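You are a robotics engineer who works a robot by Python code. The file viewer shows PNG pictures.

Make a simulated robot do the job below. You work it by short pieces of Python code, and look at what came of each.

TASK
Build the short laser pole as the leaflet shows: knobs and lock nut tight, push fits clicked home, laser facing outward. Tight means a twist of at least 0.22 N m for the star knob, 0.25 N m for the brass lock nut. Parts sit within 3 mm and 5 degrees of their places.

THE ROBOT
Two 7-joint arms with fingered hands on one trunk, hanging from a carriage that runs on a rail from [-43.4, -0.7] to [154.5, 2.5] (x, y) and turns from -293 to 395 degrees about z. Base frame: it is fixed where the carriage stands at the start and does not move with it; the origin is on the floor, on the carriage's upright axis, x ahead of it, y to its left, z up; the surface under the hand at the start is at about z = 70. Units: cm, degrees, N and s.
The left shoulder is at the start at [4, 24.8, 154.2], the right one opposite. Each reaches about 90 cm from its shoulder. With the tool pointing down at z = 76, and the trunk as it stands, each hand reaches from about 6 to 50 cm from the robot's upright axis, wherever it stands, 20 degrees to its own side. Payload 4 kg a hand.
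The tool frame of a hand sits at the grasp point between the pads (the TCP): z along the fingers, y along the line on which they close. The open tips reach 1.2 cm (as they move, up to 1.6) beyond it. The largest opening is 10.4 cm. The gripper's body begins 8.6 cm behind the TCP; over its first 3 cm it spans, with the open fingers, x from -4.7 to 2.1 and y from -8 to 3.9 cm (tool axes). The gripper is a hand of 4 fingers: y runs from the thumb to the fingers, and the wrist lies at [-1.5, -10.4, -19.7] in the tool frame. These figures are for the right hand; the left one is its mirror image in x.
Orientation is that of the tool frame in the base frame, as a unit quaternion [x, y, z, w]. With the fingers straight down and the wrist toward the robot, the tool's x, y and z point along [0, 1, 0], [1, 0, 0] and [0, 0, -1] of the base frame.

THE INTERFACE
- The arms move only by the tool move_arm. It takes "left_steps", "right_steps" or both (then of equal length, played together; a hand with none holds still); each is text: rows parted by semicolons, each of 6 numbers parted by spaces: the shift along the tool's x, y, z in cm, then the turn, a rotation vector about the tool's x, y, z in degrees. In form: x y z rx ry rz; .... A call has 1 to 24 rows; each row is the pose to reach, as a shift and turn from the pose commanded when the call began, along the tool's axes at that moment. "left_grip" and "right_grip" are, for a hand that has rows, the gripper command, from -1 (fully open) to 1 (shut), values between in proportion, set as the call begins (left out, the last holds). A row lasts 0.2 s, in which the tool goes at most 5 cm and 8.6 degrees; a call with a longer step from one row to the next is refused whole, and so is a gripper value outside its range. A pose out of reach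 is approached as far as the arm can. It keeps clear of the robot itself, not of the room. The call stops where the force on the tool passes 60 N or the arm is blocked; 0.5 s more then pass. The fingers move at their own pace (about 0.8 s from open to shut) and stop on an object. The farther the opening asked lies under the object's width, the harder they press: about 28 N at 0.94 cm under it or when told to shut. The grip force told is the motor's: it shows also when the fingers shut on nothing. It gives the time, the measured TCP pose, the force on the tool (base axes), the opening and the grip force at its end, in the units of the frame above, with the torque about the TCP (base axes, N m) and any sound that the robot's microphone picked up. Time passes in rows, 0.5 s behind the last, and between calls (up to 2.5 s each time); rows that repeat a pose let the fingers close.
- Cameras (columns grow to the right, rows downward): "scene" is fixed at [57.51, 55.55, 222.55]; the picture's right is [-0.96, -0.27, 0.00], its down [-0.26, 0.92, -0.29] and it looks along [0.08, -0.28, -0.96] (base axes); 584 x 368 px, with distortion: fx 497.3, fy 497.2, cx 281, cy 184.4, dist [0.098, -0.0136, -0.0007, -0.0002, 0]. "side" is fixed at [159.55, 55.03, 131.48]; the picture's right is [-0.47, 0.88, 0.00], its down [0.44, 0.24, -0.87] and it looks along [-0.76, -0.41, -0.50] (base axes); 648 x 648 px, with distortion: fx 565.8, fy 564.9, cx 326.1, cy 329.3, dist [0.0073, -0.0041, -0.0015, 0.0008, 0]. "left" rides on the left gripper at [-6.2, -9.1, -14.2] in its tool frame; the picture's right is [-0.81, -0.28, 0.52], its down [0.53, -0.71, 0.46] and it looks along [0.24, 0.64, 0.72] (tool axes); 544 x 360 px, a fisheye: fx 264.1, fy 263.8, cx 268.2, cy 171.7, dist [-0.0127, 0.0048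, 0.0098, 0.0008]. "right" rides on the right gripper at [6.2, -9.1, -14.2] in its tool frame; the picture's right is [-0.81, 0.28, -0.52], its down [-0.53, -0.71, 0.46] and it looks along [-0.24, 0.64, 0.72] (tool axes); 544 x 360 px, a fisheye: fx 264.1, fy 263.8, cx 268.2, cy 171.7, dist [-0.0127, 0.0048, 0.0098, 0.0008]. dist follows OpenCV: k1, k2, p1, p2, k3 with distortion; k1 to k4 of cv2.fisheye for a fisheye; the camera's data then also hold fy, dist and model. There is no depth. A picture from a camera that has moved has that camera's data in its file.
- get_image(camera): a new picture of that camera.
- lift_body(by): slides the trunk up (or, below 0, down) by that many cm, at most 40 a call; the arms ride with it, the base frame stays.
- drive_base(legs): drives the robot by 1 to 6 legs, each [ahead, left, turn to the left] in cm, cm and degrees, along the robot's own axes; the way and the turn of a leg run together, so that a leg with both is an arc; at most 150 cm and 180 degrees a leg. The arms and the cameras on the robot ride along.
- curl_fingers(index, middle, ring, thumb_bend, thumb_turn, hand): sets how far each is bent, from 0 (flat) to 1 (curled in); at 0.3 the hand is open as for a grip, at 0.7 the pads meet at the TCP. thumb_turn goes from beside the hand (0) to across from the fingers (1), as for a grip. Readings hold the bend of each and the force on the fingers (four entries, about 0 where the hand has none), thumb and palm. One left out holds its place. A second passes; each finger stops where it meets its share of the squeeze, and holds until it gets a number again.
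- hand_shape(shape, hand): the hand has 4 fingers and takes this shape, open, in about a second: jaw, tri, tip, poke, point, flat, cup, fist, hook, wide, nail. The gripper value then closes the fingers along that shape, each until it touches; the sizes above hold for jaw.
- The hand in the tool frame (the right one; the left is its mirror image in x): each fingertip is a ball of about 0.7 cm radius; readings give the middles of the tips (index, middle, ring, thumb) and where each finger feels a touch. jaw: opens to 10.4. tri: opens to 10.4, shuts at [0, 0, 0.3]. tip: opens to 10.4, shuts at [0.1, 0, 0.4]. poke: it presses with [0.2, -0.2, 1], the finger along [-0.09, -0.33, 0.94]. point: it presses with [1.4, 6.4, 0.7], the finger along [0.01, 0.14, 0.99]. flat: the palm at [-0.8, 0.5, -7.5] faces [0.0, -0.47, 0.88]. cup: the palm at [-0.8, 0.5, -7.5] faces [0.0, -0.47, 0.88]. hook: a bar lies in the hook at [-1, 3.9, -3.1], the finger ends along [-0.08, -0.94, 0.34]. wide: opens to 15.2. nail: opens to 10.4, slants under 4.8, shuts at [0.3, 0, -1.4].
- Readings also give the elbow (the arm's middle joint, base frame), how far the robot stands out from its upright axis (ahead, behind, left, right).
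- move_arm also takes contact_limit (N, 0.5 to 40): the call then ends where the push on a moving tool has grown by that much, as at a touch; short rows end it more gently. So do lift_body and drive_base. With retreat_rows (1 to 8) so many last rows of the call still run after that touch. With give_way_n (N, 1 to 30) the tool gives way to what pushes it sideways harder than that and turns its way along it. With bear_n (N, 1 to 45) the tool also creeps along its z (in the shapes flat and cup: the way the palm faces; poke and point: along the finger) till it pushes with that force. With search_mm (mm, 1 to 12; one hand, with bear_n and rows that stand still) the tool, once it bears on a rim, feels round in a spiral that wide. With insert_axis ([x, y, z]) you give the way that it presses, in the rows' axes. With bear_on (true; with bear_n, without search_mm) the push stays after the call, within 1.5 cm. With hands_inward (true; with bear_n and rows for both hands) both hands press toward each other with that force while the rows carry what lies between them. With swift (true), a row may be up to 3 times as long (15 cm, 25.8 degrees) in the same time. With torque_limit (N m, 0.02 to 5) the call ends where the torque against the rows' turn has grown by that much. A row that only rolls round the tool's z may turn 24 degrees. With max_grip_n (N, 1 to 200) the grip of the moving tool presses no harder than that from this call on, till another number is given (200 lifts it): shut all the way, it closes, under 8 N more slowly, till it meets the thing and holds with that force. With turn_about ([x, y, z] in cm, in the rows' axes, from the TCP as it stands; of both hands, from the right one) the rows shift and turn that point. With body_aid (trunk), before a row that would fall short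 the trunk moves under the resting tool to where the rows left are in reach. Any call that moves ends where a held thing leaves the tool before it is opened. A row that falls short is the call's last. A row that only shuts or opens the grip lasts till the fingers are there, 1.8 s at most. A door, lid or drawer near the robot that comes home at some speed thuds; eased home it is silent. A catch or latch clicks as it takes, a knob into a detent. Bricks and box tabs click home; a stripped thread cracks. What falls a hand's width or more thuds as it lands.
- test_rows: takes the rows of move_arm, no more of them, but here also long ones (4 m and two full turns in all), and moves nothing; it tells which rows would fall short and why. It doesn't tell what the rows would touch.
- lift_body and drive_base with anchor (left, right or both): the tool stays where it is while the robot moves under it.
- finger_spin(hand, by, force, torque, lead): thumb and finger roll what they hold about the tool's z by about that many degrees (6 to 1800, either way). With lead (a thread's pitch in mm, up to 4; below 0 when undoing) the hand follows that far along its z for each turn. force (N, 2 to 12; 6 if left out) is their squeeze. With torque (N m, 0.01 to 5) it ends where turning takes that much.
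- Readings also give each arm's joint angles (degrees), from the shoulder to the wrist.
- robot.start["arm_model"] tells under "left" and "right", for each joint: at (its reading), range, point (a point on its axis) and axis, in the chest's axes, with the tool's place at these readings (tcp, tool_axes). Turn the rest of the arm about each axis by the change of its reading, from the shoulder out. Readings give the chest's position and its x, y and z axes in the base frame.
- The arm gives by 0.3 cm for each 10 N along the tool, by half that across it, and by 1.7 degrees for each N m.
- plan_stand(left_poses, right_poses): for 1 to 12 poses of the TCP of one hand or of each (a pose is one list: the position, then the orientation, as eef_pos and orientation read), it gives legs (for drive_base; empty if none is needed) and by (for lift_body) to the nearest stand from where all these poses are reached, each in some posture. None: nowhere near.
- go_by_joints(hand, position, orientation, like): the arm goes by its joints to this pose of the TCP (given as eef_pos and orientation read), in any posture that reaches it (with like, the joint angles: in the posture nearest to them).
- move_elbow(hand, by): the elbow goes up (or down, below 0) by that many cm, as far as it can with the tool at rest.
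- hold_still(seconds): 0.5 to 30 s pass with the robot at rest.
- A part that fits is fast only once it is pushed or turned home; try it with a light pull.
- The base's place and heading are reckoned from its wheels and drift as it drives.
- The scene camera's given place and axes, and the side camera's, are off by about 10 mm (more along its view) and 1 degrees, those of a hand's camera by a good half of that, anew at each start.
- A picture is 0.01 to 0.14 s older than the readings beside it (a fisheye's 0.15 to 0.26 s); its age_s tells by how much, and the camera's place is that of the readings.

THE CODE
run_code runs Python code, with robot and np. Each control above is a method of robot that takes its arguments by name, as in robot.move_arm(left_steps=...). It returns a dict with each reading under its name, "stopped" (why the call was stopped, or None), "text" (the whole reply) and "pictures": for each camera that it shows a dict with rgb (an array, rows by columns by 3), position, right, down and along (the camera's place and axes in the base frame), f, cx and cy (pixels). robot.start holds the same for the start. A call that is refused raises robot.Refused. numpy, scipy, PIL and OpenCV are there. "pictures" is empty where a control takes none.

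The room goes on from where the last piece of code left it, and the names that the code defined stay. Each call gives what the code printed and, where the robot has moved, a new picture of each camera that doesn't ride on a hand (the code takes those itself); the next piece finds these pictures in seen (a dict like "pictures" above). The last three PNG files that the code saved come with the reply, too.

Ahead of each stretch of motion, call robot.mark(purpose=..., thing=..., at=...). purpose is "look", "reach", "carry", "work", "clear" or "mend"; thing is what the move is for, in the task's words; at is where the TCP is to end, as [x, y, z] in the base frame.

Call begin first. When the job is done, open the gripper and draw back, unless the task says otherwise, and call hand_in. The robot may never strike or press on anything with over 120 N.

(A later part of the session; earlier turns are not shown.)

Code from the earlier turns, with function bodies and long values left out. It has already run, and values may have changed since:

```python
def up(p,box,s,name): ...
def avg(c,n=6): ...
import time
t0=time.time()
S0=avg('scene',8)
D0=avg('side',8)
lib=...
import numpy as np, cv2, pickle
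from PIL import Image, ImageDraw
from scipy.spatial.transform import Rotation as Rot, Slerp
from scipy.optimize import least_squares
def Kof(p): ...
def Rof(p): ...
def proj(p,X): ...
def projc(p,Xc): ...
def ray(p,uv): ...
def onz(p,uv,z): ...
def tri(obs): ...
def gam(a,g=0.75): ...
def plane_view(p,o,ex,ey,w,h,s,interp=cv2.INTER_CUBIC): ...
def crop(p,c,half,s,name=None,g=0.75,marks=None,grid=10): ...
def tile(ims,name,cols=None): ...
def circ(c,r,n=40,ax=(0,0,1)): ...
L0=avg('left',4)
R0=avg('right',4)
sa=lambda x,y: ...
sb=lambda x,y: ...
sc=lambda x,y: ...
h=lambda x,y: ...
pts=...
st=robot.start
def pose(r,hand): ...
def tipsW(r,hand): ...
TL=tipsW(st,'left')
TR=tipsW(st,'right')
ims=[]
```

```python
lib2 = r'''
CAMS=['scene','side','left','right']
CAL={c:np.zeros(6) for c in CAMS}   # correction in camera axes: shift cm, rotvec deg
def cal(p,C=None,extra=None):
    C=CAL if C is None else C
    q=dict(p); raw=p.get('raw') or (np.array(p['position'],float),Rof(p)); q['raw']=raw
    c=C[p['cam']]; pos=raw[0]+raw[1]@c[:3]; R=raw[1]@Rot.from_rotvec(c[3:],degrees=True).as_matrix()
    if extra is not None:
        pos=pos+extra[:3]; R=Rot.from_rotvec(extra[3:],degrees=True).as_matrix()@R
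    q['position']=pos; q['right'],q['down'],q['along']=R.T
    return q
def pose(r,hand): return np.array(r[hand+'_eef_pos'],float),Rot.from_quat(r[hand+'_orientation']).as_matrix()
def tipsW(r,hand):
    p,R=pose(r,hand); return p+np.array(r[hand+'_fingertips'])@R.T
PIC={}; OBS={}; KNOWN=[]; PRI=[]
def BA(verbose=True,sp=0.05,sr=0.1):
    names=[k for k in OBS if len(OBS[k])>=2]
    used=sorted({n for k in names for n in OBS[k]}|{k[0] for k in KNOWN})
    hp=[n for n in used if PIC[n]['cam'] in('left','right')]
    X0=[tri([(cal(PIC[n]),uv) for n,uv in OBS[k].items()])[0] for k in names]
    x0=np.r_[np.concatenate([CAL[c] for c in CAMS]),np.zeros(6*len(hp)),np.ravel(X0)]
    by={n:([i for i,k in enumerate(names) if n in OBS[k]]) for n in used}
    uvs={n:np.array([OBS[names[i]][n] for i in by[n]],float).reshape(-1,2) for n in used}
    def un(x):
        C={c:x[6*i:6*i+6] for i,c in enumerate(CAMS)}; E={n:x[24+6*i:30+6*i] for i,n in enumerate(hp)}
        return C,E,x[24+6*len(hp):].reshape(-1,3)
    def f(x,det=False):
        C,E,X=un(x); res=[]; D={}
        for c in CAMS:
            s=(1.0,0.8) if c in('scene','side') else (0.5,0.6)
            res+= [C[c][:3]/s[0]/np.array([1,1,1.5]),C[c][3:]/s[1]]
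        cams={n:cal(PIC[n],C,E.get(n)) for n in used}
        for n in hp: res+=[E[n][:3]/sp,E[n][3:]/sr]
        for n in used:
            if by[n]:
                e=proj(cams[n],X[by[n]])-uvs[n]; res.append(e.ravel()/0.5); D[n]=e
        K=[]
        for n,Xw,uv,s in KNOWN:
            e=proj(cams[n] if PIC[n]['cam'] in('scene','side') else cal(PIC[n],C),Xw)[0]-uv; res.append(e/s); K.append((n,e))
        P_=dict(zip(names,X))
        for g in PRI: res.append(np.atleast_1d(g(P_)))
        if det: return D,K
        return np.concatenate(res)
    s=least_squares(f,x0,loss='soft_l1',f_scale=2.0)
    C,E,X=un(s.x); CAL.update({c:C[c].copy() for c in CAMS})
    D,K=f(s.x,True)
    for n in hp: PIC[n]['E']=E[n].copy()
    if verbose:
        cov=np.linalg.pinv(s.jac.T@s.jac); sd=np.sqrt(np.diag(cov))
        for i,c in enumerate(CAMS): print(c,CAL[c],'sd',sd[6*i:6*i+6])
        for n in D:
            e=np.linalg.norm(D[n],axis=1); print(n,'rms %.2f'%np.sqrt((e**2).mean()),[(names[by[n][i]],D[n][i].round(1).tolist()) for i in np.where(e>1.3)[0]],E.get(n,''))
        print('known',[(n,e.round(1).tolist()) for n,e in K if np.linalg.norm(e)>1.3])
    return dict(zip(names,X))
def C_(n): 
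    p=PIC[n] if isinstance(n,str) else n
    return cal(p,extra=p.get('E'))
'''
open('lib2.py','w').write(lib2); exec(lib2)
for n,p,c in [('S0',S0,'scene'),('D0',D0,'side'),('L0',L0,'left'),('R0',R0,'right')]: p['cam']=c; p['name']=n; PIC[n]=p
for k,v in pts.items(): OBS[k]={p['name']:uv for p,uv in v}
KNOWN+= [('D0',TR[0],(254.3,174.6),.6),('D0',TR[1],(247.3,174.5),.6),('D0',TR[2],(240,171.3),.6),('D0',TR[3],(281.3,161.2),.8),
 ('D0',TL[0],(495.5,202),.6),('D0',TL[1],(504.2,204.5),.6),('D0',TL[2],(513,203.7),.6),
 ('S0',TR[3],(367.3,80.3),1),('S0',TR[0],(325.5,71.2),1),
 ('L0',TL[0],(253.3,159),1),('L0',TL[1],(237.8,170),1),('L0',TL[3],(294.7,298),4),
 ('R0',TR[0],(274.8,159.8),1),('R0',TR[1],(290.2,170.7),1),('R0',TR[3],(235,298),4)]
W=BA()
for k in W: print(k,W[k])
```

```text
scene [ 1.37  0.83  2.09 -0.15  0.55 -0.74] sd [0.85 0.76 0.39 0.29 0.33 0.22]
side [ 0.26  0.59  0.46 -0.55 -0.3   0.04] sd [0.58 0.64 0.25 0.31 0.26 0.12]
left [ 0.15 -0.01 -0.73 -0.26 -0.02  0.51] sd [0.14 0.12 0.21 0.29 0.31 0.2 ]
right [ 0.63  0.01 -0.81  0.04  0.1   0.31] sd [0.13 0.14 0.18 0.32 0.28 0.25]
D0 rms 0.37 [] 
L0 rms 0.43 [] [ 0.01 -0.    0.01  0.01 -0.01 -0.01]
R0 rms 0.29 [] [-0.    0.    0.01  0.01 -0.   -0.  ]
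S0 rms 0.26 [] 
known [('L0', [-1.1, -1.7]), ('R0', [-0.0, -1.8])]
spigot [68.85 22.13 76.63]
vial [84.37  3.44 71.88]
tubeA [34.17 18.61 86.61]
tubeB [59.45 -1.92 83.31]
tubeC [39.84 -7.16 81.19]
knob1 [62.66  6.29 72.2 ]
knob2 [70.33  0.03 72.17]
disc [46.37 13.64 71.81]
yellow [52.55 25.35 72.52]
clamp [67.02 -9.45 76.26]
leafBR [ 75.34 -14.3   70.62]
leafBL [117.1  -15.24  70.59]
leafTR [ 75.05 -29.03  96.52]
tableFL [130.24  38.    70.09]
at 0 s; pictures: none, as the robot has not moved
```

```python
BL,BR,TRr=W['leafBL'],W['leafBR'],W['leafTR']
ex=(BR-BL); w=np.linalg.norm(ex); ex/=w; ey=BR-TRr; hh=np.linalg.norm(ey); ey/=hh
print(w,hh,ex,ey,np.cross(ex,ey))
Image.fromarray(gam(plane_view(C_('D0'),BL-ey*hh,ex,ey,w,hh,34))).save('a.png')
def topmap(p,z,x0,x1,y0,y1,s,grid=10):
    im=Image.fromarray(gam(plane_view(p,(x0,y1,z),(1,0,0),(0,-1,0),x1-x0,y1-y0,s))); d=ImageDraw.Draw(im)
    for x in np.arange(np.ceil(x0/grid)*grid,x1,grid):
        d.text(((x-x0)*s+2,2),'%g'%x,fill=(0,255,255))
        for y in np.arange(np.ceil(y0/grid)*grid,y1,grid):
            a,b=(x-x0)*s,(y1-y)*s; d.line([a-3,b,a+3,b],fill=(0,255,255)); d.line([a,b-3,a,b+3],fill=(0,255,255))
    for y in np.arange(np.ceil(y0/grid)*grid,y1,grid): d.text((2,(y1-y)*s-5),'%g'%y,fill=(0,255,255))
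    return im
topmap(C_('S0'),70,5,140,-45,45,11).save('b.png')
```

```text
41.76764084413999 29.79941390245774 [-1.    0.02  0.  ] [ 0.01  0.49 -0.87] [-0.02 -0.87 -0.49]
at 0 s; pictures: a.png, b.png
```

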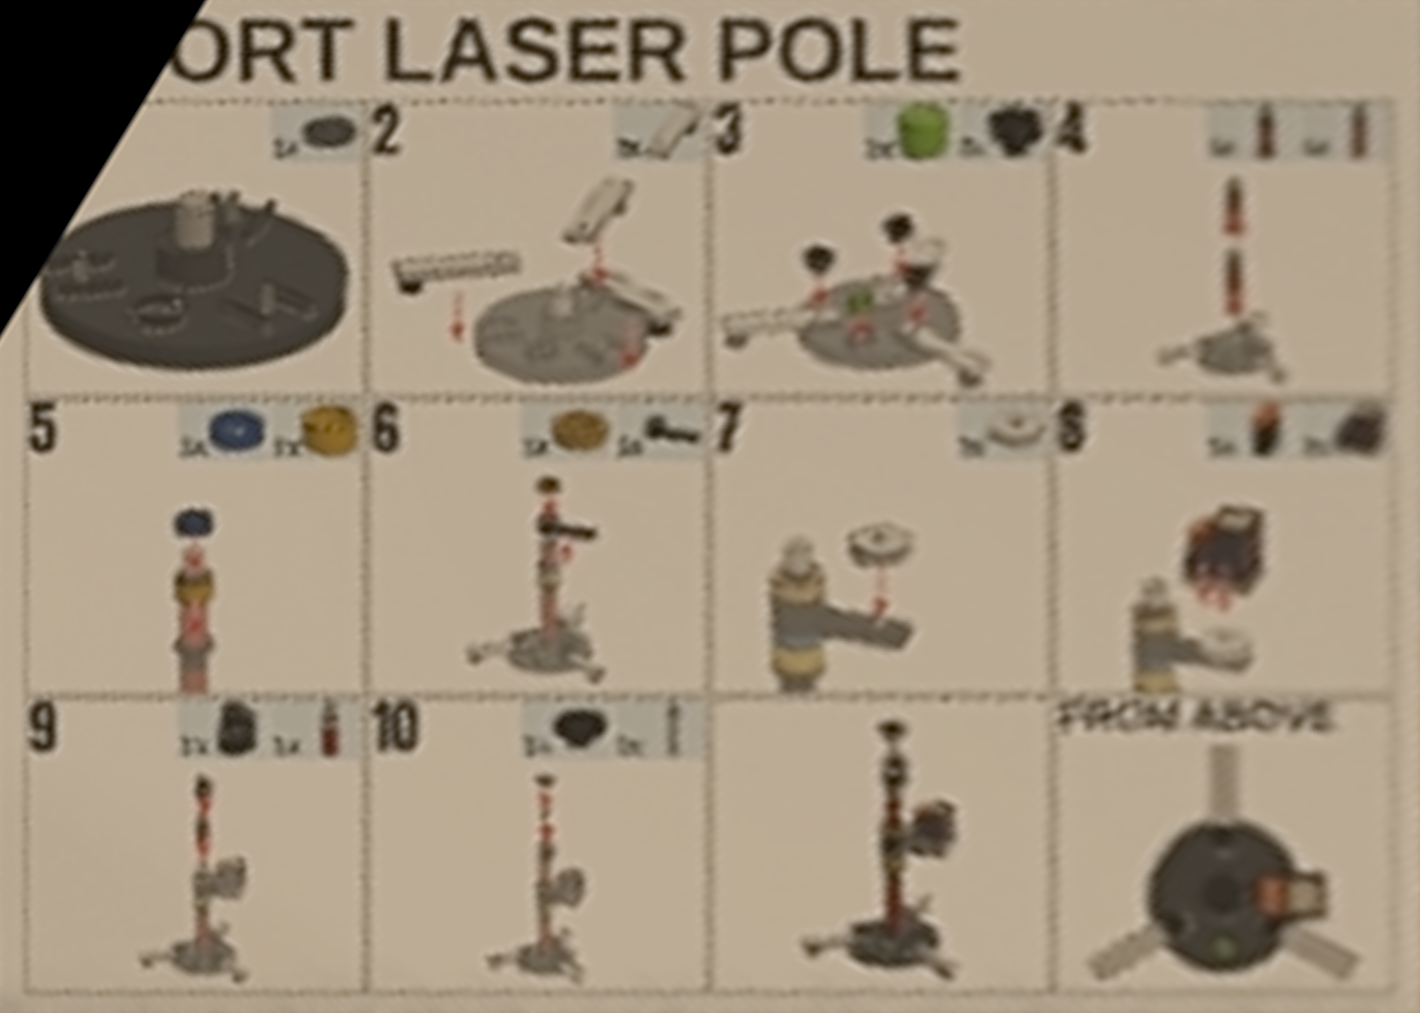

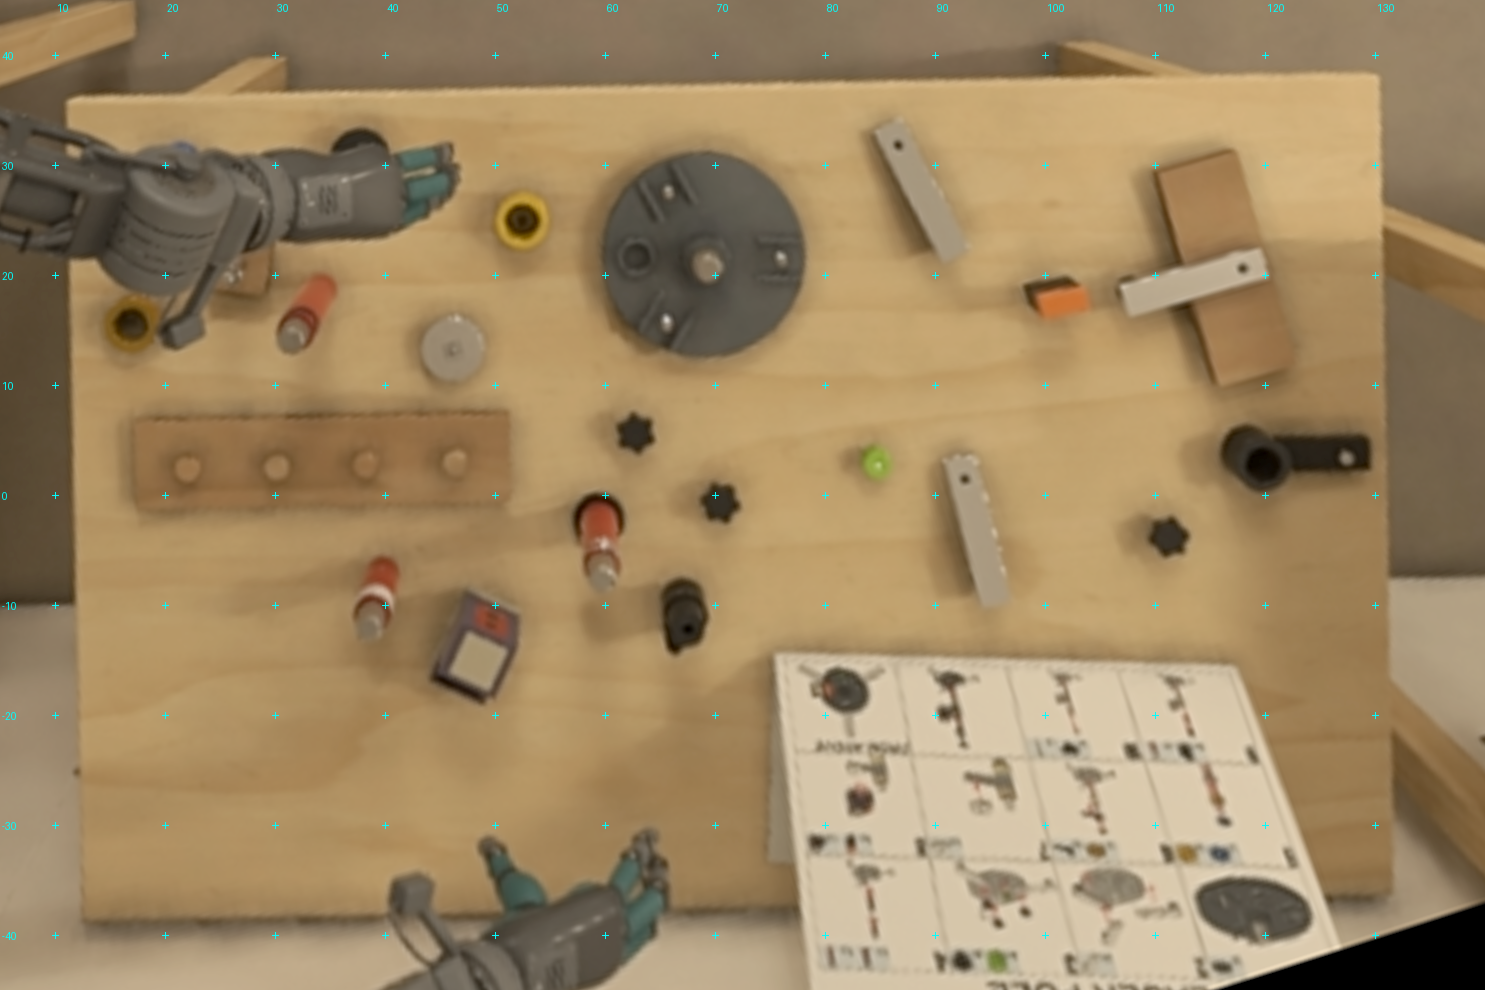

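```python
lib3 = r'''
AM=robot.start['arm_model']
def rodr(a,t):
    K=np.array([[0,-a[2],a[1]],[a[2],0,-a[0]],[-a[1],a[0],0]]); return np.eye(3)+np.sin(t)*K+(1-np.cos(t))*K@K
_AM={}
for hd in('left','right'):
    m=AM[hd]; ax=np.array(m['axis'],float); ax/=np.linalg.norm(ax,axis=1)[:,None]
    _AM[hd]=(np.array(m['at']),ax,np.array(m['point'],float),np.array(m['tcp'],float),np.array(m['tool_axes'],float).T,np.array(m['range']))
def fk(hd,q):
    at,ax,pt,tcp,TA,rg=_AM[hd]; R=np.eye(3); t=np.zeros(3); P=[];A=[]
    for i in range(7):
        P.append(R@pt[i]+t); A.append(R@ax[i])
        Ri=rodr(ax[i],np.radians(q[i]-at[i])); t=t+R@(pt[i]-Ri@pt[i]); R=R@Ri
    return R@tcp+t,R@TA,np.array(P),np.array(A)
def Rz(a): return Rot.from_euler('z',a,degrees=True).as_matrix()
def chest(x,head,z=154.13): return np.array([x,-0.7+(x+43.4)*3.2/197.9,z]),Rz(head)
def ik(hd,p,R,ch,q0,it=60,center=0.0):
    cp,cR=ch; pl=cR.T@(np.array(p)-cp); Rl=cR.T@R; q=np.array(q0,float); rg=_AM[hd][5]; mid=rg.mean(1); sp=(rg[:,1]-rg[:,0])/2
    for i in range(it):
        t,Rt,P,A=fk(hd,q); e=np.r_[(pl-t)/30,Rot.from_matrix(Rl@Rt.T).as_rotvec()]
        J=np.r_[np.cross(A,t-P).T/30,A.T]
        Jp=J.T@np.linalg.inv(J@J.T+1e-3*np.eye(6)); dq=Jp@e
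        if center and i<it-8: 
            u=(q-mid)/sp; dq+=(np.eye(7)-Jp@J)@(-center*u**3)
        elif np.linalg.norm(e)<1e-4: break
        n=np.abs(dq).max()
        if n>0.3: dq*=0.3/n
        q=np.clip(q+np.degrees(dq),rg[:,0]+1,rg[:,1]-1)
    t,Rt,P,A=fk(hd,q); err=np.linalg.norm(pl-t)+np.degrees(np.linalg.norm(Rot.from_matrix(Rl@Rt.T).as_rotvec()))
    return q,err,(P@cR.T+cp)
def margin(hd,q): rg=_AM[hd][5]; return np.minimum(q-rg[:,0],rg[:,1]-q).min()
def Rdown(yaw,tilt=0,roll=0):
    # tool y (thumb->fingers) points to heading yaw; tilt: about tool y; roll: about tool x
    R0_=np.array([[0,1,0],[1,0,0],[0,0,-1.]]).T
    return Rz(yaw)@R0_@Rot.from_euler('y',tilt,degrees=True).as_matrix()@Rot.from_euler('x',roll,degrees=True).as_matrix()
'''
open('lib3.py','w').write(lib3); exec(lib3)
for hd in('left','right'):
    t,Rt,P,A=fk(hd,st[hd+'_joint angles']); print(t,np.linalg.norm(P[3]-P[1]),np.linalg.norm(P[5]-P[3]),Rt.T@(P[5]-t),Rt.T@(P[6]-t),Rt.T@A[6],Rt.T@A[5])
# wall: floor line in the scene picture, and marks on the wall
print('wall foot',onz(C_('S0'),[(470,173),(580,197),(82,73),(108,80)],0))
print('hole', tri([(C_('D0'),(39,176)),(C_('R0'),h(841,209))]), tri([(C_('D0'),(157,141)),(C_('R0'),h(841,209))]))
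print('hole2', tri([(C_('D0'),(39,176)),(C_('R0'),h(795,105))]))
for ch in [chest(69,90),chest(69,90,145)]:
  for hd,p in [('right',(69,22,74)),('right',(88,28,71)),('right',(114,20,72)),('right',(93,-3,71)),('right',(118,4,73)),('left',(17,16,71)),('left',(48,-13,75)),('left',(67,-9,74)),('left',(69,22,74)),('left',(69,22,121))]:
    out=''
    for yaw in range(-90,270,30):
        q,e,P=ik(hd,p,Rdown(yaw),ch,st[hd+'_joint angles'],center=0.3)
        out+=' %4d:%s'%(yaw,'%2d'%margin(hd,q) if e<0.1 else '--')
    print(hd,p,out)
```

```text
[ 41.32  32.9  -58.32] 32.59100644082548 35.28724421902107 [  1.5  -10.45 -19.73] [  1.5   -7.14 -15.33] [-0.  -0.6 -0.8] [-0.85 -0.42  0.32]
[ 56.59 -15.24 -55.15] 32.59519301281054 35.279506932589946 [ -1.5  -10.45 -19.73] [ -1.5   -7.14 -15.34] [-0.   0.6  0.8] [-0.81  0.47 -0.35]
wall foot [[-10.15 -39.7    0.  ]
 [-58.31 -41.99   0.  ]
 [180.2  -36.42   0.  ]
 [167.19 -36.61   0.  ]]
hole (array([ 94.86, -38.27, 103.15]), [0.5, 0.4]) (array([ 76.33, -26.93, 107.18]), [1.3, 1.7])
hole2 (array([101.31, -28.96, 106.02]), [0.2, 0.1])
right (69, 22, 74)   -90:--  -60:--  -30:--    0:--   30:--   60: 9   90:21  120:29  150:34  180:31  210:21  240:--
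right (88, 28, 71)   -90:--  -60:--  -30:--    0:--   30:19   60:29   90:14  120:38  150:33  180:--  210:--  240:--
right (114, 20, 72)   -90:--  -60:--  -30:24    0:27   30:30   60:29   90:33  120:--  150:--  180:--  210:--  240:--
right (93, -3, 71)   -90:29  -60: 4  -30: 6    0: 5   30: 5   60: 8   90:20  120:32  150:40  180:44  210:48  240:49
right (118, 4, 73)   -90:--  -60:18  -30:17    0:18   30:16   60:31   90:19  120:--  150:--  180:--  210:--  240:--
left (17, 16, 71)   -90:--  -60:--  -30:--    0:--   30:--   60:--   90:--  120:20  150:24  180:28  210:22  240:--
left (48, -13, 75)   -90:21  -60:--  -30:52    0:39   30:30   60:23   90:20  120:12  150:--  180:--  210:--  240: 1
left (67, -9, 74)   -90:22  -60:--  -30:38    0:38   30:27   60:18   90:--  120:--  150:--  180:--  210:--  240:--
left (69, 22, 74)   -90:--  -60:--  -30:24    0:31   30:33   60:11   90:21  120: 8  150:--  180:--  210:--  240:--
left (69, 22, 121)   -90:26  -60:18  -30: 8    0:--   30:--   60:--   90: 1  120:10  150: 4  180:--  210:--  240:--
right (69, 22, 74)   -90:24  -60:--  -30:--    0: 4   30:12   60:23   90:33  120:42  150:46  180:46  210:41  240:33
right (88, 28, 71)   -90:22  -60: 5  -30:11    0:19   30:29   60:39   90:48  120:53  150:60  180:53  210:50  240:37
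right (114, 20, 72)   -90: 2  -60:13  -30:20    0:27   30:31   60:28   90:29  120:52  150:56  180:49  210:21  240:10
right (93, -3, 71)   -90:47  -60: 6  -30:16    0:18   30:22   60:27   90:34  120:10  150:25  180:51  210:21  240:53
right (118, 4, 73)   -90: 7  -60: 9  -30:14    0:16   30:19   60:14   90:13  120:31  150:48  180:53  210:11  240: 6
left (17, 16, 71)   -90:48  -60:36  -30:25    0:24   30:35   60:47   90:33  120:27  150:27  180:24  210:20  240:16
left (48, -13, 75)   -90:51  -60:50  -30:43    0:26   30:14   60: 3   90:--  120: 1  150:11  180: 6  210: 6  240: 5
left (67, -9, 74)   -90:37  -60:46  -30:51    0:43   30:11   60:11   90:21  120:25  150:13  180:--  210:--  240:--
left (69, 22, 74)   -90:24  -60:33  -30:41    0:46   30:46   60:41   90:33  120:23  150:12  180: 4  210:--  240:--
left (69, 22, 121)   -90:21  -60:13  -30: 3    0:--   30:--   60:--   90:--  120: 5  150:--  180:--  210:--  240:--
at 0 s; pictures: none, as the robot has not moved
```

```python
def quat(R): return Rot.from_matrix(R).as_quat().round(5).tolist()
r=robot.plan_stand(left_poses=[[17,16,72]+quat(Rdown(90)),[69,22,75]+quat(Rdown(60))],right_poses=[[118,4,73]+quat(Rdown(90)),[62,33,73]+quat(Rdown(210))])
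print(r['text'])
# neighbouring table: foot of its leg in the side picture and its top corner
ft=onz(C_('D0'),(507,437),0); print(ft)
p=C_('D0'); rr=ray(p,(521,244))[0]; t=(ft[0]+3-p['position'][0])/rr[0]; print(p['position']+t*rr)
crop(PIC['D0'],(190,470),(150,85),4.5,'a.png')
crop(PIC['R0'],(180,60),(80,60),8,'b.png')
```

```text
legs: [[45.6, 0.74, 0.0], [0.0, 0.0, 60.0]]
by: -40.0
[-1.13 38.36  0.  ]
[ 1.87 31.84 70.59]
at 0 s; pictures: scene, side, a.png, b.png
```

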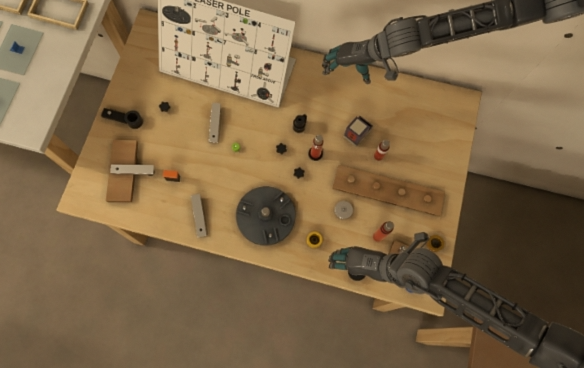

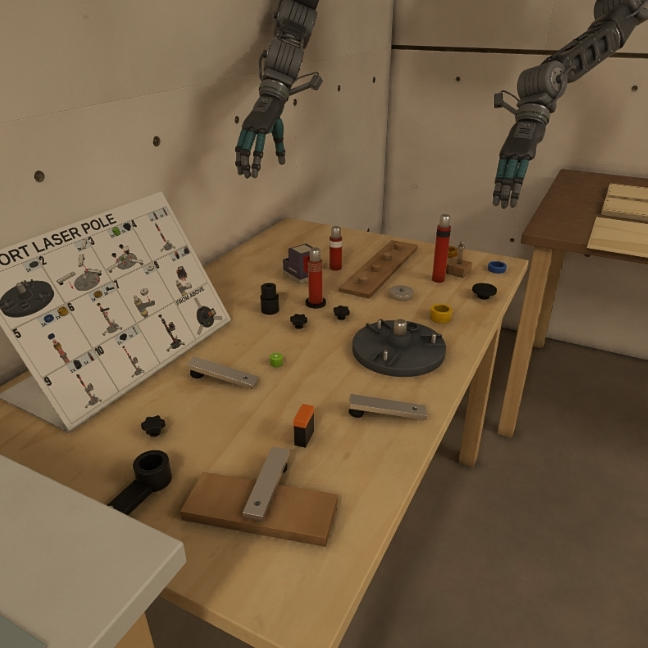

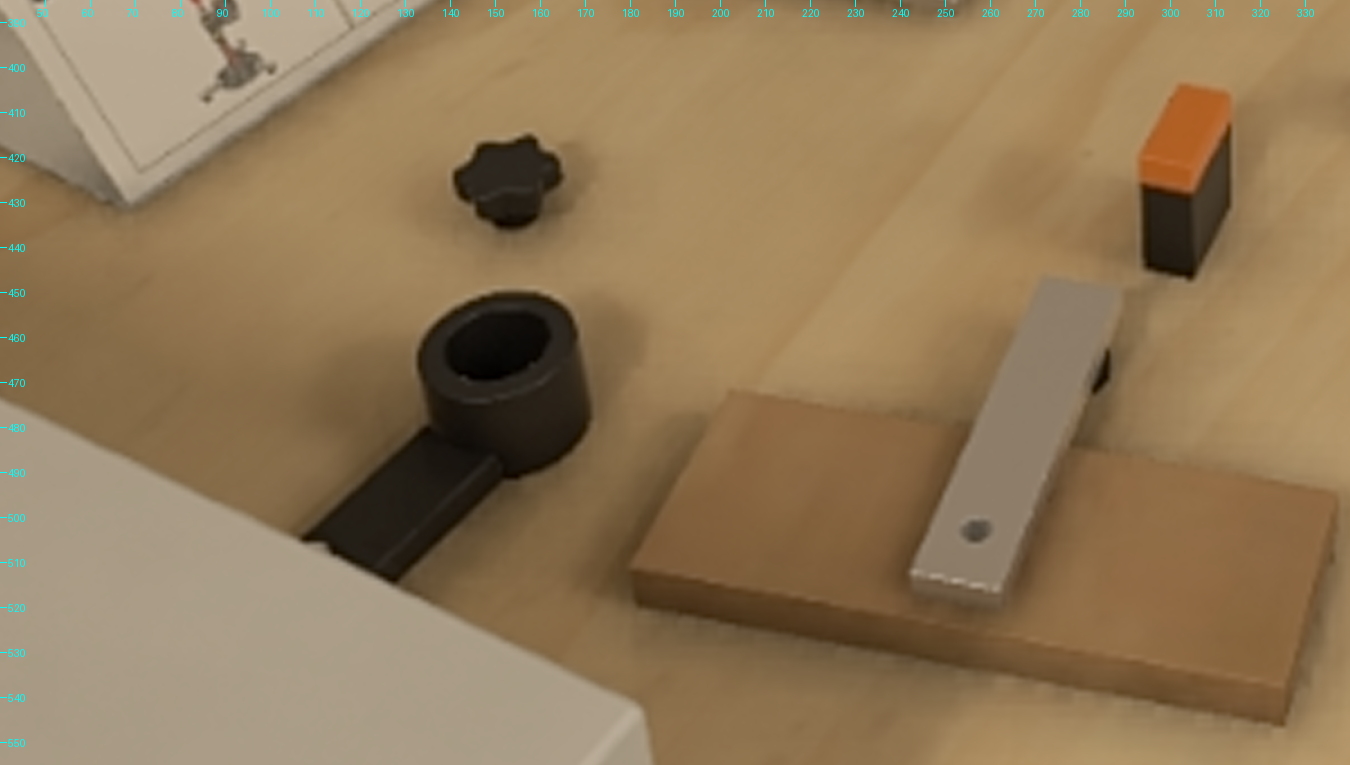

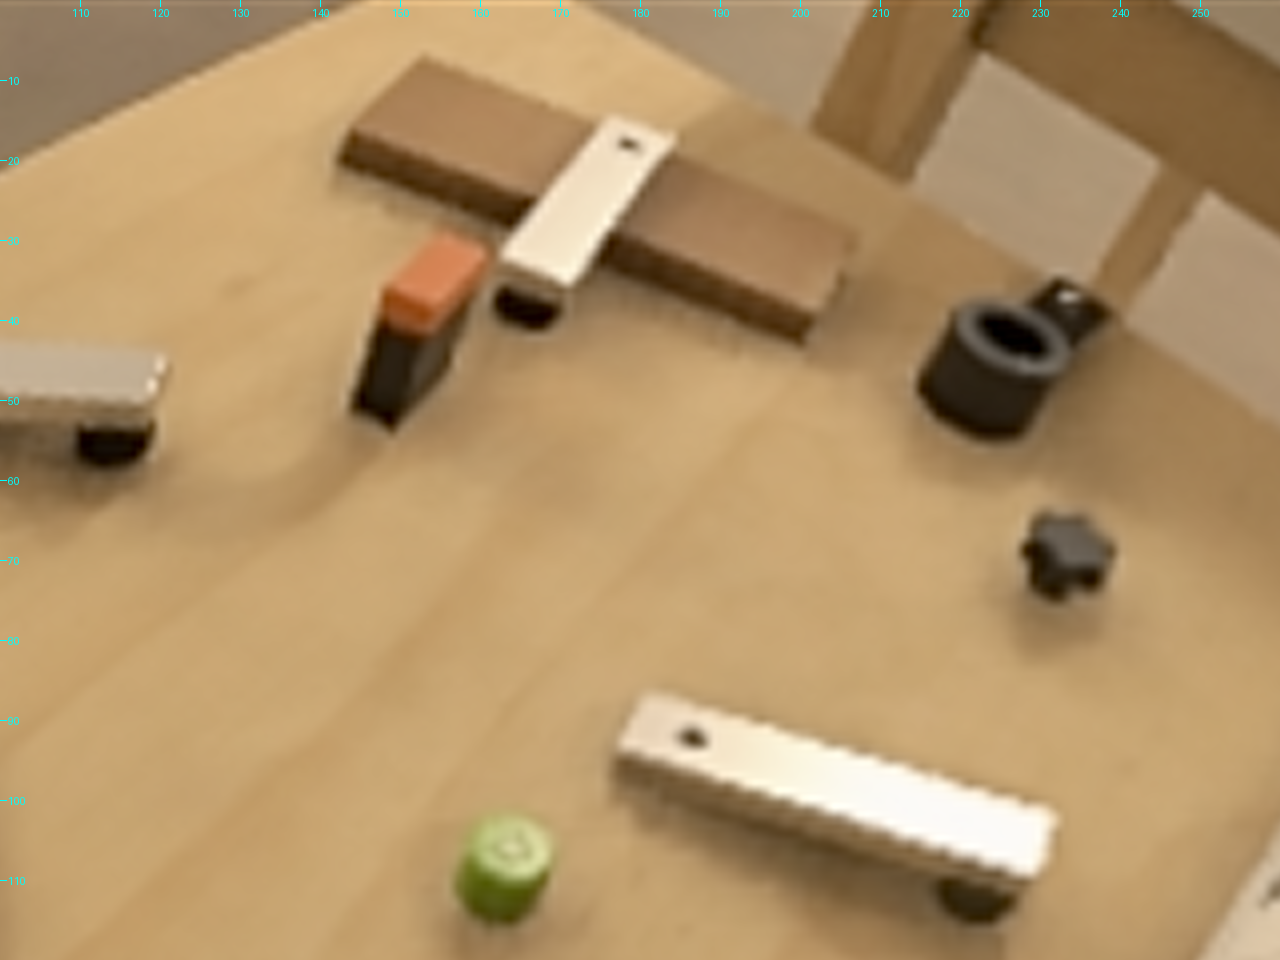

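```python
lib4 = r'''
from scipy.interpolate import PchipInterpolator
def quat(R): return Rot.from_matrix(R).as_quat().round(5).tolist()
def ypr(R):
    # yaw of tool y, and tilt about tool y, roll about tool x (inverse of Rdown)
    R0_=np.array([[0,1,0],[1,0,0],[0,0,-1.]]).T
    a=Rot.from_matrix(R0_.T@R).as_euler('ZYX',degrees=True); return np.array([(-a[0])%360,a[1],a[2]])
LOG=[]
def upd(r,hands=None,quiet=False):
    global ST
    ST=r; LOG.append({k:v for k,v in r.items() if k!='pictures'})
    if not quiet: show(hands)
    return r
def show(hands=None):
    r=ST
    print('t',r['t'],'stopped:',r['stopped'],'| chest z',r['chest position'][2])
    known=('t:','left_','right_','trunk travel','robot x','stands out','chest ')
    ex=[l for l in r['text'].split('\n') if l.strip() and not l.startswith(known)]
    if ex: print('  >>',' | '.join(ex))
    for hd in ([hands] if isinstance(hands,str) else hands or ('left','right')):
        p,R=pose(r,hd)
        print(' ',hd,p,'ypr',ypr(R).round(1),'F',r[hd+'_ft_force'],'T',r[hd+'_torque'],'w',r[hd+'_grip_width'],'g',r[hd+'_grasp_force'],r[hd+'_shape'],'ff',r[hd+'_finger forces'])
        print('    q',np.round(r[hd+'_joint angles']).astype(int).tolist(),'elb',np.round(r[hd+'_elbow']).tolist(),'tips',r[hd+'_fingertips'])
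        for k in r:
            if k.startswith(hd+'_') and k[len(hd)+1:] not in('eef_pos','orientation','ft_force','torque','grip_width','grasp_force','shape','bend','finger forces','fingertips','joint angles','elbow'): print('    ',k,r[k])
def path(hd,wps,v=4.0,w=8.0,n=None,ease=True,start=None):
    # wps: list of (pos,R) ; smooth curve through them, sampled in rows
    p0,R0_=start or pose(ST,hd); Ps=[p0]+[np.array(a,float) for a,b in wps]; Rs=[R0_]
    for a,b in wps: Rs.append(Rs[-1] if b is None else b)
    RR=Rot.from_matrix(np.array(Rs))
    d=[max(np.linalg.norm(Ps[i+1]-Ps[i])/v,np.degrees((RR[i].inv()*RR[i+1]).magnitude())/w,1e-3) for i in range(len(wps))]
    s=np.r_[0,np.cumsum(d)]; f=PchipInterpolator(s,np.array(Ps)); sl=Slerp(s,RR)
    u=np.linspace(0,s[-1],600); PP=f(u); QQ=sl(u)
    c=np.r_[0,np.cumsum(np.maximum(np.linalg.norm(np.diff(PP,axis=0),axis=1)/v,np.degrees((QQ[:-1].inv()*QQ[1:]).magnitude())/w)+1e-9)]
    L=c[-1]
    N=n or int(np.ceil(L+(1.0 if ease and L>1 else 0)-1e-6)) or 1
    wt=np.ones(N)
    if ease and N>=3: wt[0]=.6; wt[-1]=.4
    t=np.clip(np.interp(np.cumsum(wt)/wt.sum()*L,c,u),0,s[-1])
    return [(f(x),sl(x).as_matrix()) for x in t]
def rows(hd,ps,start=None):
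    p0,R0_=start or pose(ST,hd)
    return '; '.join(' '.join('%.3f'%x for x in np.r_[R0_.T@(p-p0),Rot.from_matrix(R0_.T@R).as_rotvec(degrees=True)]) for p,R in ps)
def test(hd,ps):
    out=[]
    k=max(1,int(np.ceil(len(ps)/24))); pp=ps[::-1][::k][::-1]
    r=robot.test_rows(**{hd+'_steps':rows(hd,pp)}); print('test:',r['text'][:600])
def sim(hd,ps,q=None,ch=None):
    ch=ch or (np.array(ST['chest position']),np.array(ST['chest axes']).T); q=np.array(ST[hd+'_joint angles']) if q is None else q
    worst=0;mm=99;ey=99
    for p,R in ps:
        q,e,P=ik(hd,p,R,ch,q,it=14,center=0.1); worst=max(worst,e); mm=min(mm,margin(hd,q)); ey=min(ey,P[3][1])
    print('sim err %.2f margin %.0f elbow ymin %.0f'%(worst,mm,ey),q.round(0),P[3].round(0)); return q
def run(hd,ps,grip=None,quiet=False,**kw):
    k=int(np.ceil(len(ps)/24)); m=int(np.ceil(len(ps)/k))
    for i in range(0,len(ps),m):
        a={hd+'_steps':rows(hd,ps[i:i+m])}
        if grip is not None and i==0: a[hd+'_grip']=grip
        r=upd(robot.move_arm(**a,**kw),hd,quiet=quiet or i+m<len(ps))
        if r['stopped']:
            if quiet or i+m<len(ps): show(hd)
            break
    return r
def go(hd,wps,v=4.0,w=8.0,hold=0,n=None,ease=True,**kw):
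    ps=path(hd,wps,v,w,n,ease); return run(hd,ps+[ps[-1]]*hold,**kw)
def run2(pl,pr,lg=None,rg=None,**kw):
    N=max(len(pl),len(pr)); pl=pl+[pl[-1]]*(N-len(pl)); pr=pr+[pr[-1]]*(N-len(pr))
    k=int(np.ceil(N/24)); m=int(np.ceil(N/k))
    for i in range(0,N,m):
        a={'left_steps':rows('left',pl[i:i+m]),'right_steps':rows('right',pr[i:i+m])}
        if i==0 and lg is not None: a['left_grip']=lg
        if i==0 and rg is not None: a['right_grip']=rg
        r=upd(robot.move_arm(**a,**kw),None,quiet=i+m<N)
        if r['stopped']:
            if i+m<N: show()
            break
    return r
def still(hd,n=1,grip=None,**kw):
    a={hd+'_steps':'; '.join(['0 0 0 0 0 0']*n)}
    if grip is not None: a[hd+'_grip']=grip
    return upd(robot.move_arm(**a,**kw),hd)
STAND=0
def snap(c,name,n=3):
    L=[]
    for i in range(n):
        p=robot.get_image(camera=c)['pictures'][c]; L.append(p['rgb'].astype(np.float32))
    p=dict(p); p['f32']=np.mean(L,0); p['rgb']=np.clip(p['f32']+.5,0,255).astype(np.uint8); p['cam']=c; p['name']=name; p['stand']=STAND
    p['st']={k:v for k,v in ST.items() if k!='pictures'}; PIC[name]=p
    pickle.dump(p,open('pic_%s.pk'%name,'wb'))
    return p
def full(name,f='a.png',s=2,marks=None):
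    p=PIC[name]; H,W_=p['rgb'].shape[:2]; return crop(p,(W_/2,H/2),(W_/2,H/2),s,f,marks=marks,grid=40)
def mark(purpose,thing,at): robot.mark(purpose=purpose,thing=thing,at=[float(round(x,1)) for x in at])
'''
open('lib4.py','w').write(lib4); exec(lib4)
ST=st
for n in PIC: PIC[n]['stand']=0; PIC[n]['st']={k:v for k,v in st.items() if k!='pictures'}; pickle.dump(PIC[n],open('pic_%s.pk'%n,'wb'))
mark('reach','base and legs of the laser pole',(86,58,99))
r=upd(robot.drive_base(legs=[[0,0,90],[1.15,-71,0]]))
print(r['text'])
STAND=1
```

```text
t 7.9 stopped: None | chest z 154.29
  left [37.33 41.44 95.88] ypr [91.9  0.   0. ] F [-0.3, 0.0, 1.0] T [0.02, 0.02, 0.01] w 10.35 g 0.0 jaw ff [0.1, 0.0, 0.1, 0.0, 0.1, 0.0]
    q [-16, 38, -16, 100, 12, -39, 32] elb [28.0, -1.0, 129.0] tips [[-0.66, 5.8, 0.31], [1.14, 5.89, 0.37], [2.75, 5.97, 0.02], [-0.01, -5.93, 0.26]]
  right [85.02 58.31 99.14] ypr [92.1  0.1 -0. ] F [-0.4, 0.2, 0.0] T [0.03, -0.02, -0.02] w 10.37 g 0.0 jaw ff [0.0, 0.0, 0.0, 0.0, 0.1, 0.0]
    q [16, 16, -34, 80, 1, -54, 36] elb [103.0, 17.0, 125.0] tips [[0.6, 5.73, 0.22], [-1.0, 5.88, 0.34], [-2.75, 5.86, 0.04], [-0.02, -5.88, 0.23]]
t: 7.9
left_eef_pos: [37.33, 41.44, 95.88]
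left_orientation: [-0.017, 1.0, 0.0, 0.0]
left_ft_force: [-0.3, 0.0, 1.0]
left_torque: [0.02, 0.02, 0.01]
left_grip_width: 10.35
left_grasp_force: 0.0
left_shape: jaw
left_bend: [0.3, 0.3, 0.3, 0.3, 0.97]
left_finger forces: [0.1, 0.0, 0.1, 0.0, 0.1, 0.0]
left_fingertips: [[-0.66, 5.8, 0.31], [1.14, 5.89, 0.37], [2.75, 5.97, 0.02], [-0.01, -5.93, 0.26]]
left_joint angles: [-16.3, 38.5, -16.5, 100.5, 11.9, -39.2, 31.6]
left_elbow: [27.53, -0.78, 128.6]
right_eef_pos: [85.02, 58.31, 99.14]
right_orientation: [-0.018, 1.0, 0.0, -0.001]
right_ft_force: [-0.4, 0.2, 0.0]
right_torque: [0.03, -0.02, -0.02]
right_grip_width: 10.37
right_grasp_force: 0.0
right_shape: jaw
right_bend: [0.3, 0.3, 0.3, 0.3, 0.97]
right_finger forces: [0.0, 0.0, 0.0, 0.0, 0.1, 0.0]
right_fingertips: [[0.6, 5.73, 0.22], [-1.0, 5.88, 0.34], [-2.75, 5.86, 0.04], [-0.02, -5.88, 0.23]]
right_joint angles: [15.7, 16.3, -33.5, 80.3, 1.3, -53.8, 36.0]
right_elbow: [103.2, 17.1, 124.52]
trunk travel left (down, up): [-66.4, 9.9]
robot x, y, heading: [71.53, 0.92, 92.0]
stands out: [64.2, 9.4, 52.3, 40.1]
chest position: [71.67, 1.18, 154.29]
chest axes: [[-0.0336, 0.9994, 0.0], [-0.9994, -0.0336, 0.0001], [0.0001, 0.0001, 1.0]]
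at 8 s; pictures: scene, side
```

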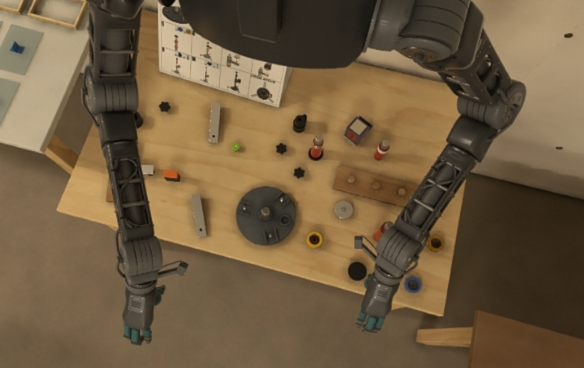

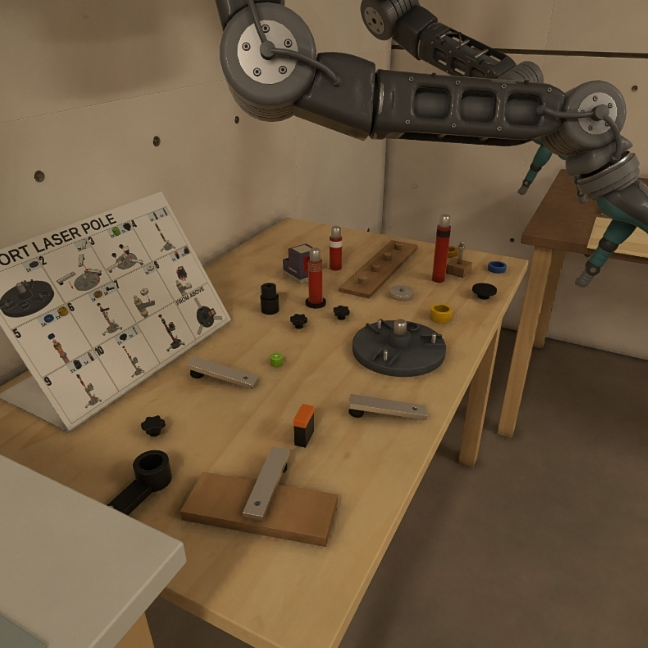

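```python
HM=np.zeros((360,544),np.uint8)
cv2.fillPoly(HM,[(np.array([(535,320),(640,225),(700,208),(790,245),(880,275),(985,255),(1088,250),(1088,720),(890,720),(820,570),(715,460),(600,540),(480,622),(448,600),(480,535),(545,470),(570,355)])/2).astype(np.int32)],1)
def vcam(hd,p,R):
    n='R0' if hd=='right' else 'L0'; c=C_(n); p0,R0_=pose(st,hd)
    q={k:c[k] for k in('f','fy','cx','cy','dist','model')}
    q['position']=np.array(p)+R@R0_.T@(c['position']-p0); M=R@R0_.T@Rof(c); q['right'],q['down'],q['along']=M.T; return q
def vis(hd,c,X):
    uv=proj(c,X); u=uv[:,0] if hd=='right' else 528-uv[:,0]
    ok=(uv[:,0]>3)&(uv[:,0]<540)&(uv[:,1]>3)&(uv[:,1]<356)&(np.hypot(uv[:,0]-268,uv[:,1]-172)<275)
    return ok&(HM[np.clip(uv[:,1].astype(int),0,359),np.clip(u.astype(int),0,543)]==0),uv
TLc=BL-ey*hh
LP=lambda a,b: TLc+ex*a/34+ey*b/34
panel={k:np.array([LP(25+342*(k%4)+dx,100+297*(k//4)+dy) for dx in(60,170,290) for dy in(30,150,270)]) for k in range(12)}
best=[]
for yaw in range(215,290,10):
  for x in range(80,104,3):
    for y in(-4,-1,2,5):
      for z in(79,83,87):
        c=vcam('right',(x,y,z),Rdown(yaw)); sc_=0; vv=[]
        for k,wt in[(5,.5),(6,1),(7,1.5),(8,1),(9,.5),(10,2),(11,2),(2,.3),(3,.3)]:
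            ok,uv=vis('right',c,panel[k]); a=abs(np.cross(np.r_[uv[6]-uv[0],0],np.r_[uv[2]-uv[0],0])[2])**.5
            sc_+=wt*ok.mean()**2*a; vv.append((k+1,round(ok.mean(),1),int(a)))
        best.append((sc_,yaw,x,y,z,vv))
best.sort(key=lambda t:-t[0])
for yw in range(215,290,10): print([ (round(b[0]),)+b[1:5]+([(a,float(b_),c_) for a,b_,c_ in b[5]],) for b in best if b[1]==yw][0])
uv=proj(C_('D0'),panel[10]); print(abs(np.cross(np.r_[uv[6]-uv[0],0],np.r_[uv[2]-uv[0],0])[2])**.5)
```

```text
(443, 215, 83, -4, 83, [(6, 0.1, 93), (7, 1.0, 83), (8, 1.0, 66), (9, 0.0, 74), (10, 0.4, 71), (11, 1.0, 67), (12, 1.0, 57), (3, 0.0, 91), (4, 0.2, 69)])
(449, 225, 86, -4, 83, [(6, 0.7, 80), (7, 1.0, 73), (8, 1.0, 59), (9, 0.0, 66), (10, 1.0, 67), (11, 1.0, 63), (12, 1.0, 53), (3, 0.0, 76), (4, 0.3, 59)])
(443, 235, 86, -4, 83, [(6, 0.7, 72), (7, 1.0, 69), (8, 1.0, 57), (9, 0.3, 60), (10, 1.0, 63), (11, 1.0, 61), (12, 1.0, 52), (3, 0.1, 69), (4, 0.4, 57)])
(443, 245, 86, -4, 87, [(6, 1.0, 60), (7, 1.0, 60), (8, 1.0, 52), (9, 0.7, 49), (10, 1.0, 53), (11, 1.0, 53), (12, 1.0, 47), (3, 0.6, 61), (4, 1.0, 53)])
(465, 255, 83, -4, 87, [(6, 1.0, 55), (7, 1.0, 58), (8, 1.0, 54), (9, 1.0, 44), (10, 1.0, 50), (11, 1.0, 52), (12, 1.0, 49), (3, 0.6, 59), (4, 1.0, 55)])
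(446, 265, 80, -4, 87, [(6, 0.9, 50), (7, 1.0, 55), (8, 1.0, 55), (9, 1.0, 40), (10, 1.0, 46), (11, 1.0, 50), (12, 1.0, 50), (3, 0.6, 55), (4, 1.0, 55)])
(371, 275, 80, -4, 87, [(6, 0.9, 47), (7, 1.0, 53), (8, 0.7, 54), (9, 1.0, 37), (10, 1.0, 44), (11, 1.0, 49), (12, 0.9, 50), (3, 0.8, 53), (4, 1.0, 53)])
(319, 285, 80, -4, 87, [(6, 1.0, 44), (7, 1.0, 51), (8, 0.3, 53), (9, 1.0, 35), (10, 1.0, 41), (11, 1.0, 47), (12, 0.8, 49), (3, 0.9, 50), (4, 0.9, 52)])
33.04648782994219
at 8 s; pictures: none, as the robot has not moved
```

```python
mark('reach','leg in front of the leaflet',(89,27,85))
upd(robot.lift_body(by=-10),quiet=True)
ps=path('right',[((89,27,85),Rdown(152))])
ps2=path('right',[((88,-4,82),Rdown(222))],start=ps[-1])
sim('right',ps+ps2); test('right',ps+ps2)
run('right',ps,grip=-0.1)
snap('right','R1'); snap('scene','S1'); snap('side','D1'); full('R1')
```

```text
sim err 0.00 margin 29 elbow ymin 7 [ -1.  57. -92. 113.  40. -32. -70.] [122.   7. 124.]
test: every row is in reach
right fingertips at the last pose, as now bent (base frame): [[83.9, -8.3, 81.6], [82.7, -7.1, 81.5], [81.6, -5.9, 81.9], [92.2, -0.1, 81.7]]
t 12.2 stopped: None | chest z 144.12
  >> right joints allow a turn about the tool's z of: [90.0, -240.0]
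  right [88.83 27.09 84.81] ypr [151.8  -0.2  -0.1] F [-0.5, -0.4, 0.3] T [0.02, -0.02, 0.01] w 5.65 g 0.1 jaw ff [0.0, 0.1, 0.0, 0.0, 0.0, 0.0]
    q [-4, 58, -58, 111, 32, -22, -7] elb [123.0, 7.0, 125.0] tips [[0.65, 3.53, 0.38], [-1.07, 3.51, 0.37], [-2.73, 3.64, 0.04], [-0.14, -3.74, 0.35]]
at 12 s; pictures: scene, side, a.png
```

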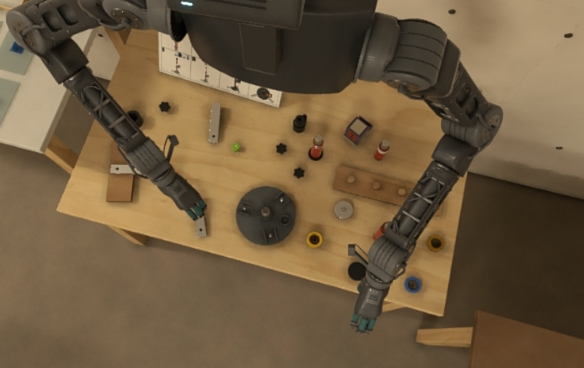

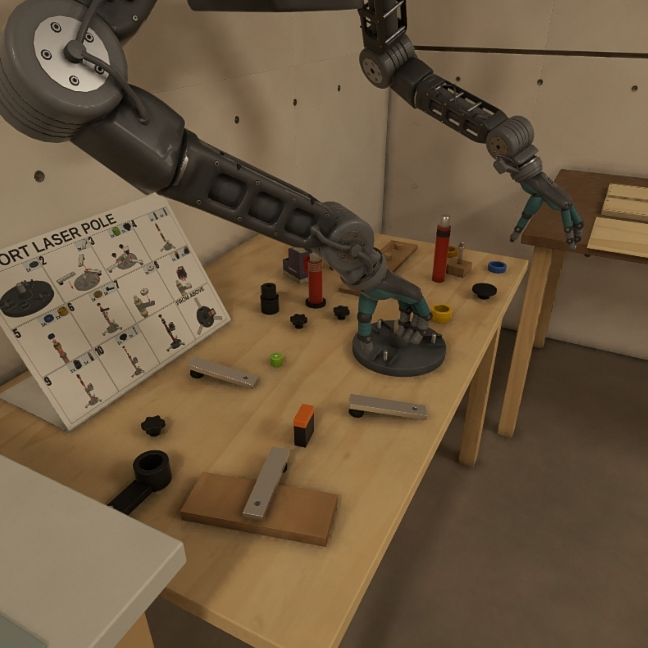

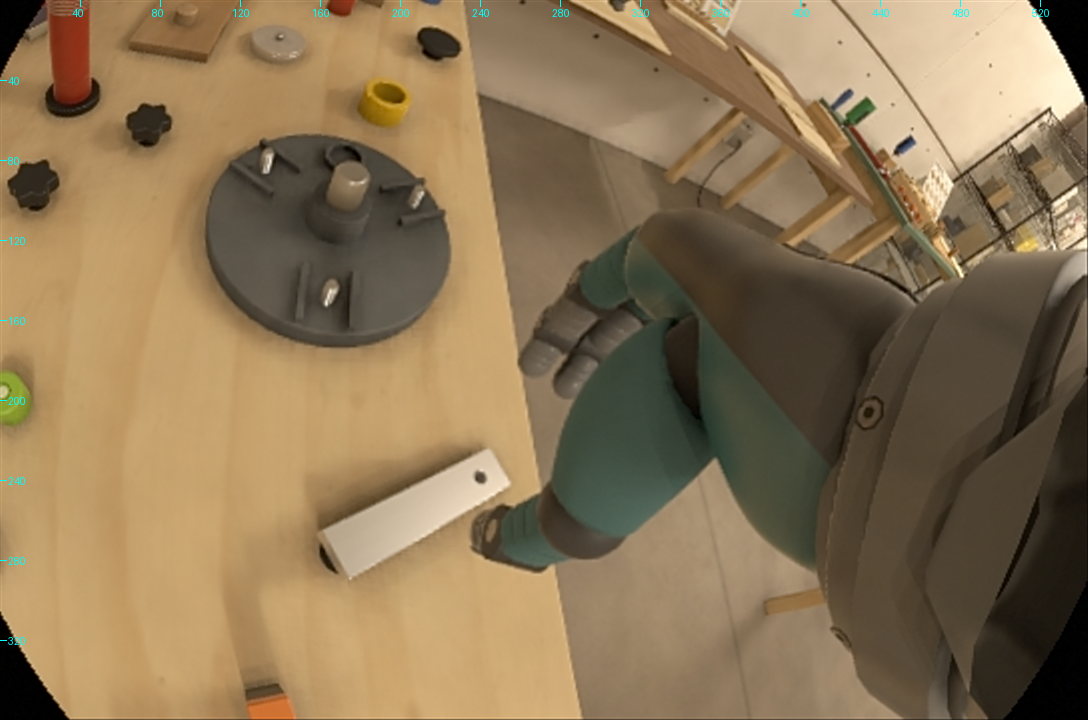

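```python
mark('look','leaflet',(88,-4,82))
go('right',[((88,-4,82),Rdown(222))])
snap('right','R2',10); full('R2')
Image.fromarray(gam(plane_view(C_('R2'),BL-ey*hh*.68-ex*2,ex,ey,w+4,hh*.75,32),1)).save('b.png')
```

```text
t 14.7 stopped: None | chest z 144.12
  >> right joints allow a turn about the tool's z of: [70.0, -180.0]
  right [88.21 -4.17 82.21] ypr [222.1   0.2  -0.2] F [0.3, 0.8, -0.2] T [-0.05, 0.01, 0.0] w 5.65 g 0.0 jaw ff [0.0, 0.0, 0.0, 0.1, 0.0, 0.0]
    q [9, 57, -103, 113, 38, -30, -63] elb [122.0, 9.0, 124.0] tips [[0.65, 3.53, 0.38], [-1.07, 3.51, 0.37], [-2.73, 3.64, 0.04], [-0.14, -3.74, 0.35]]
at 15 s; pictures: scene, side, a.png, b.png
```

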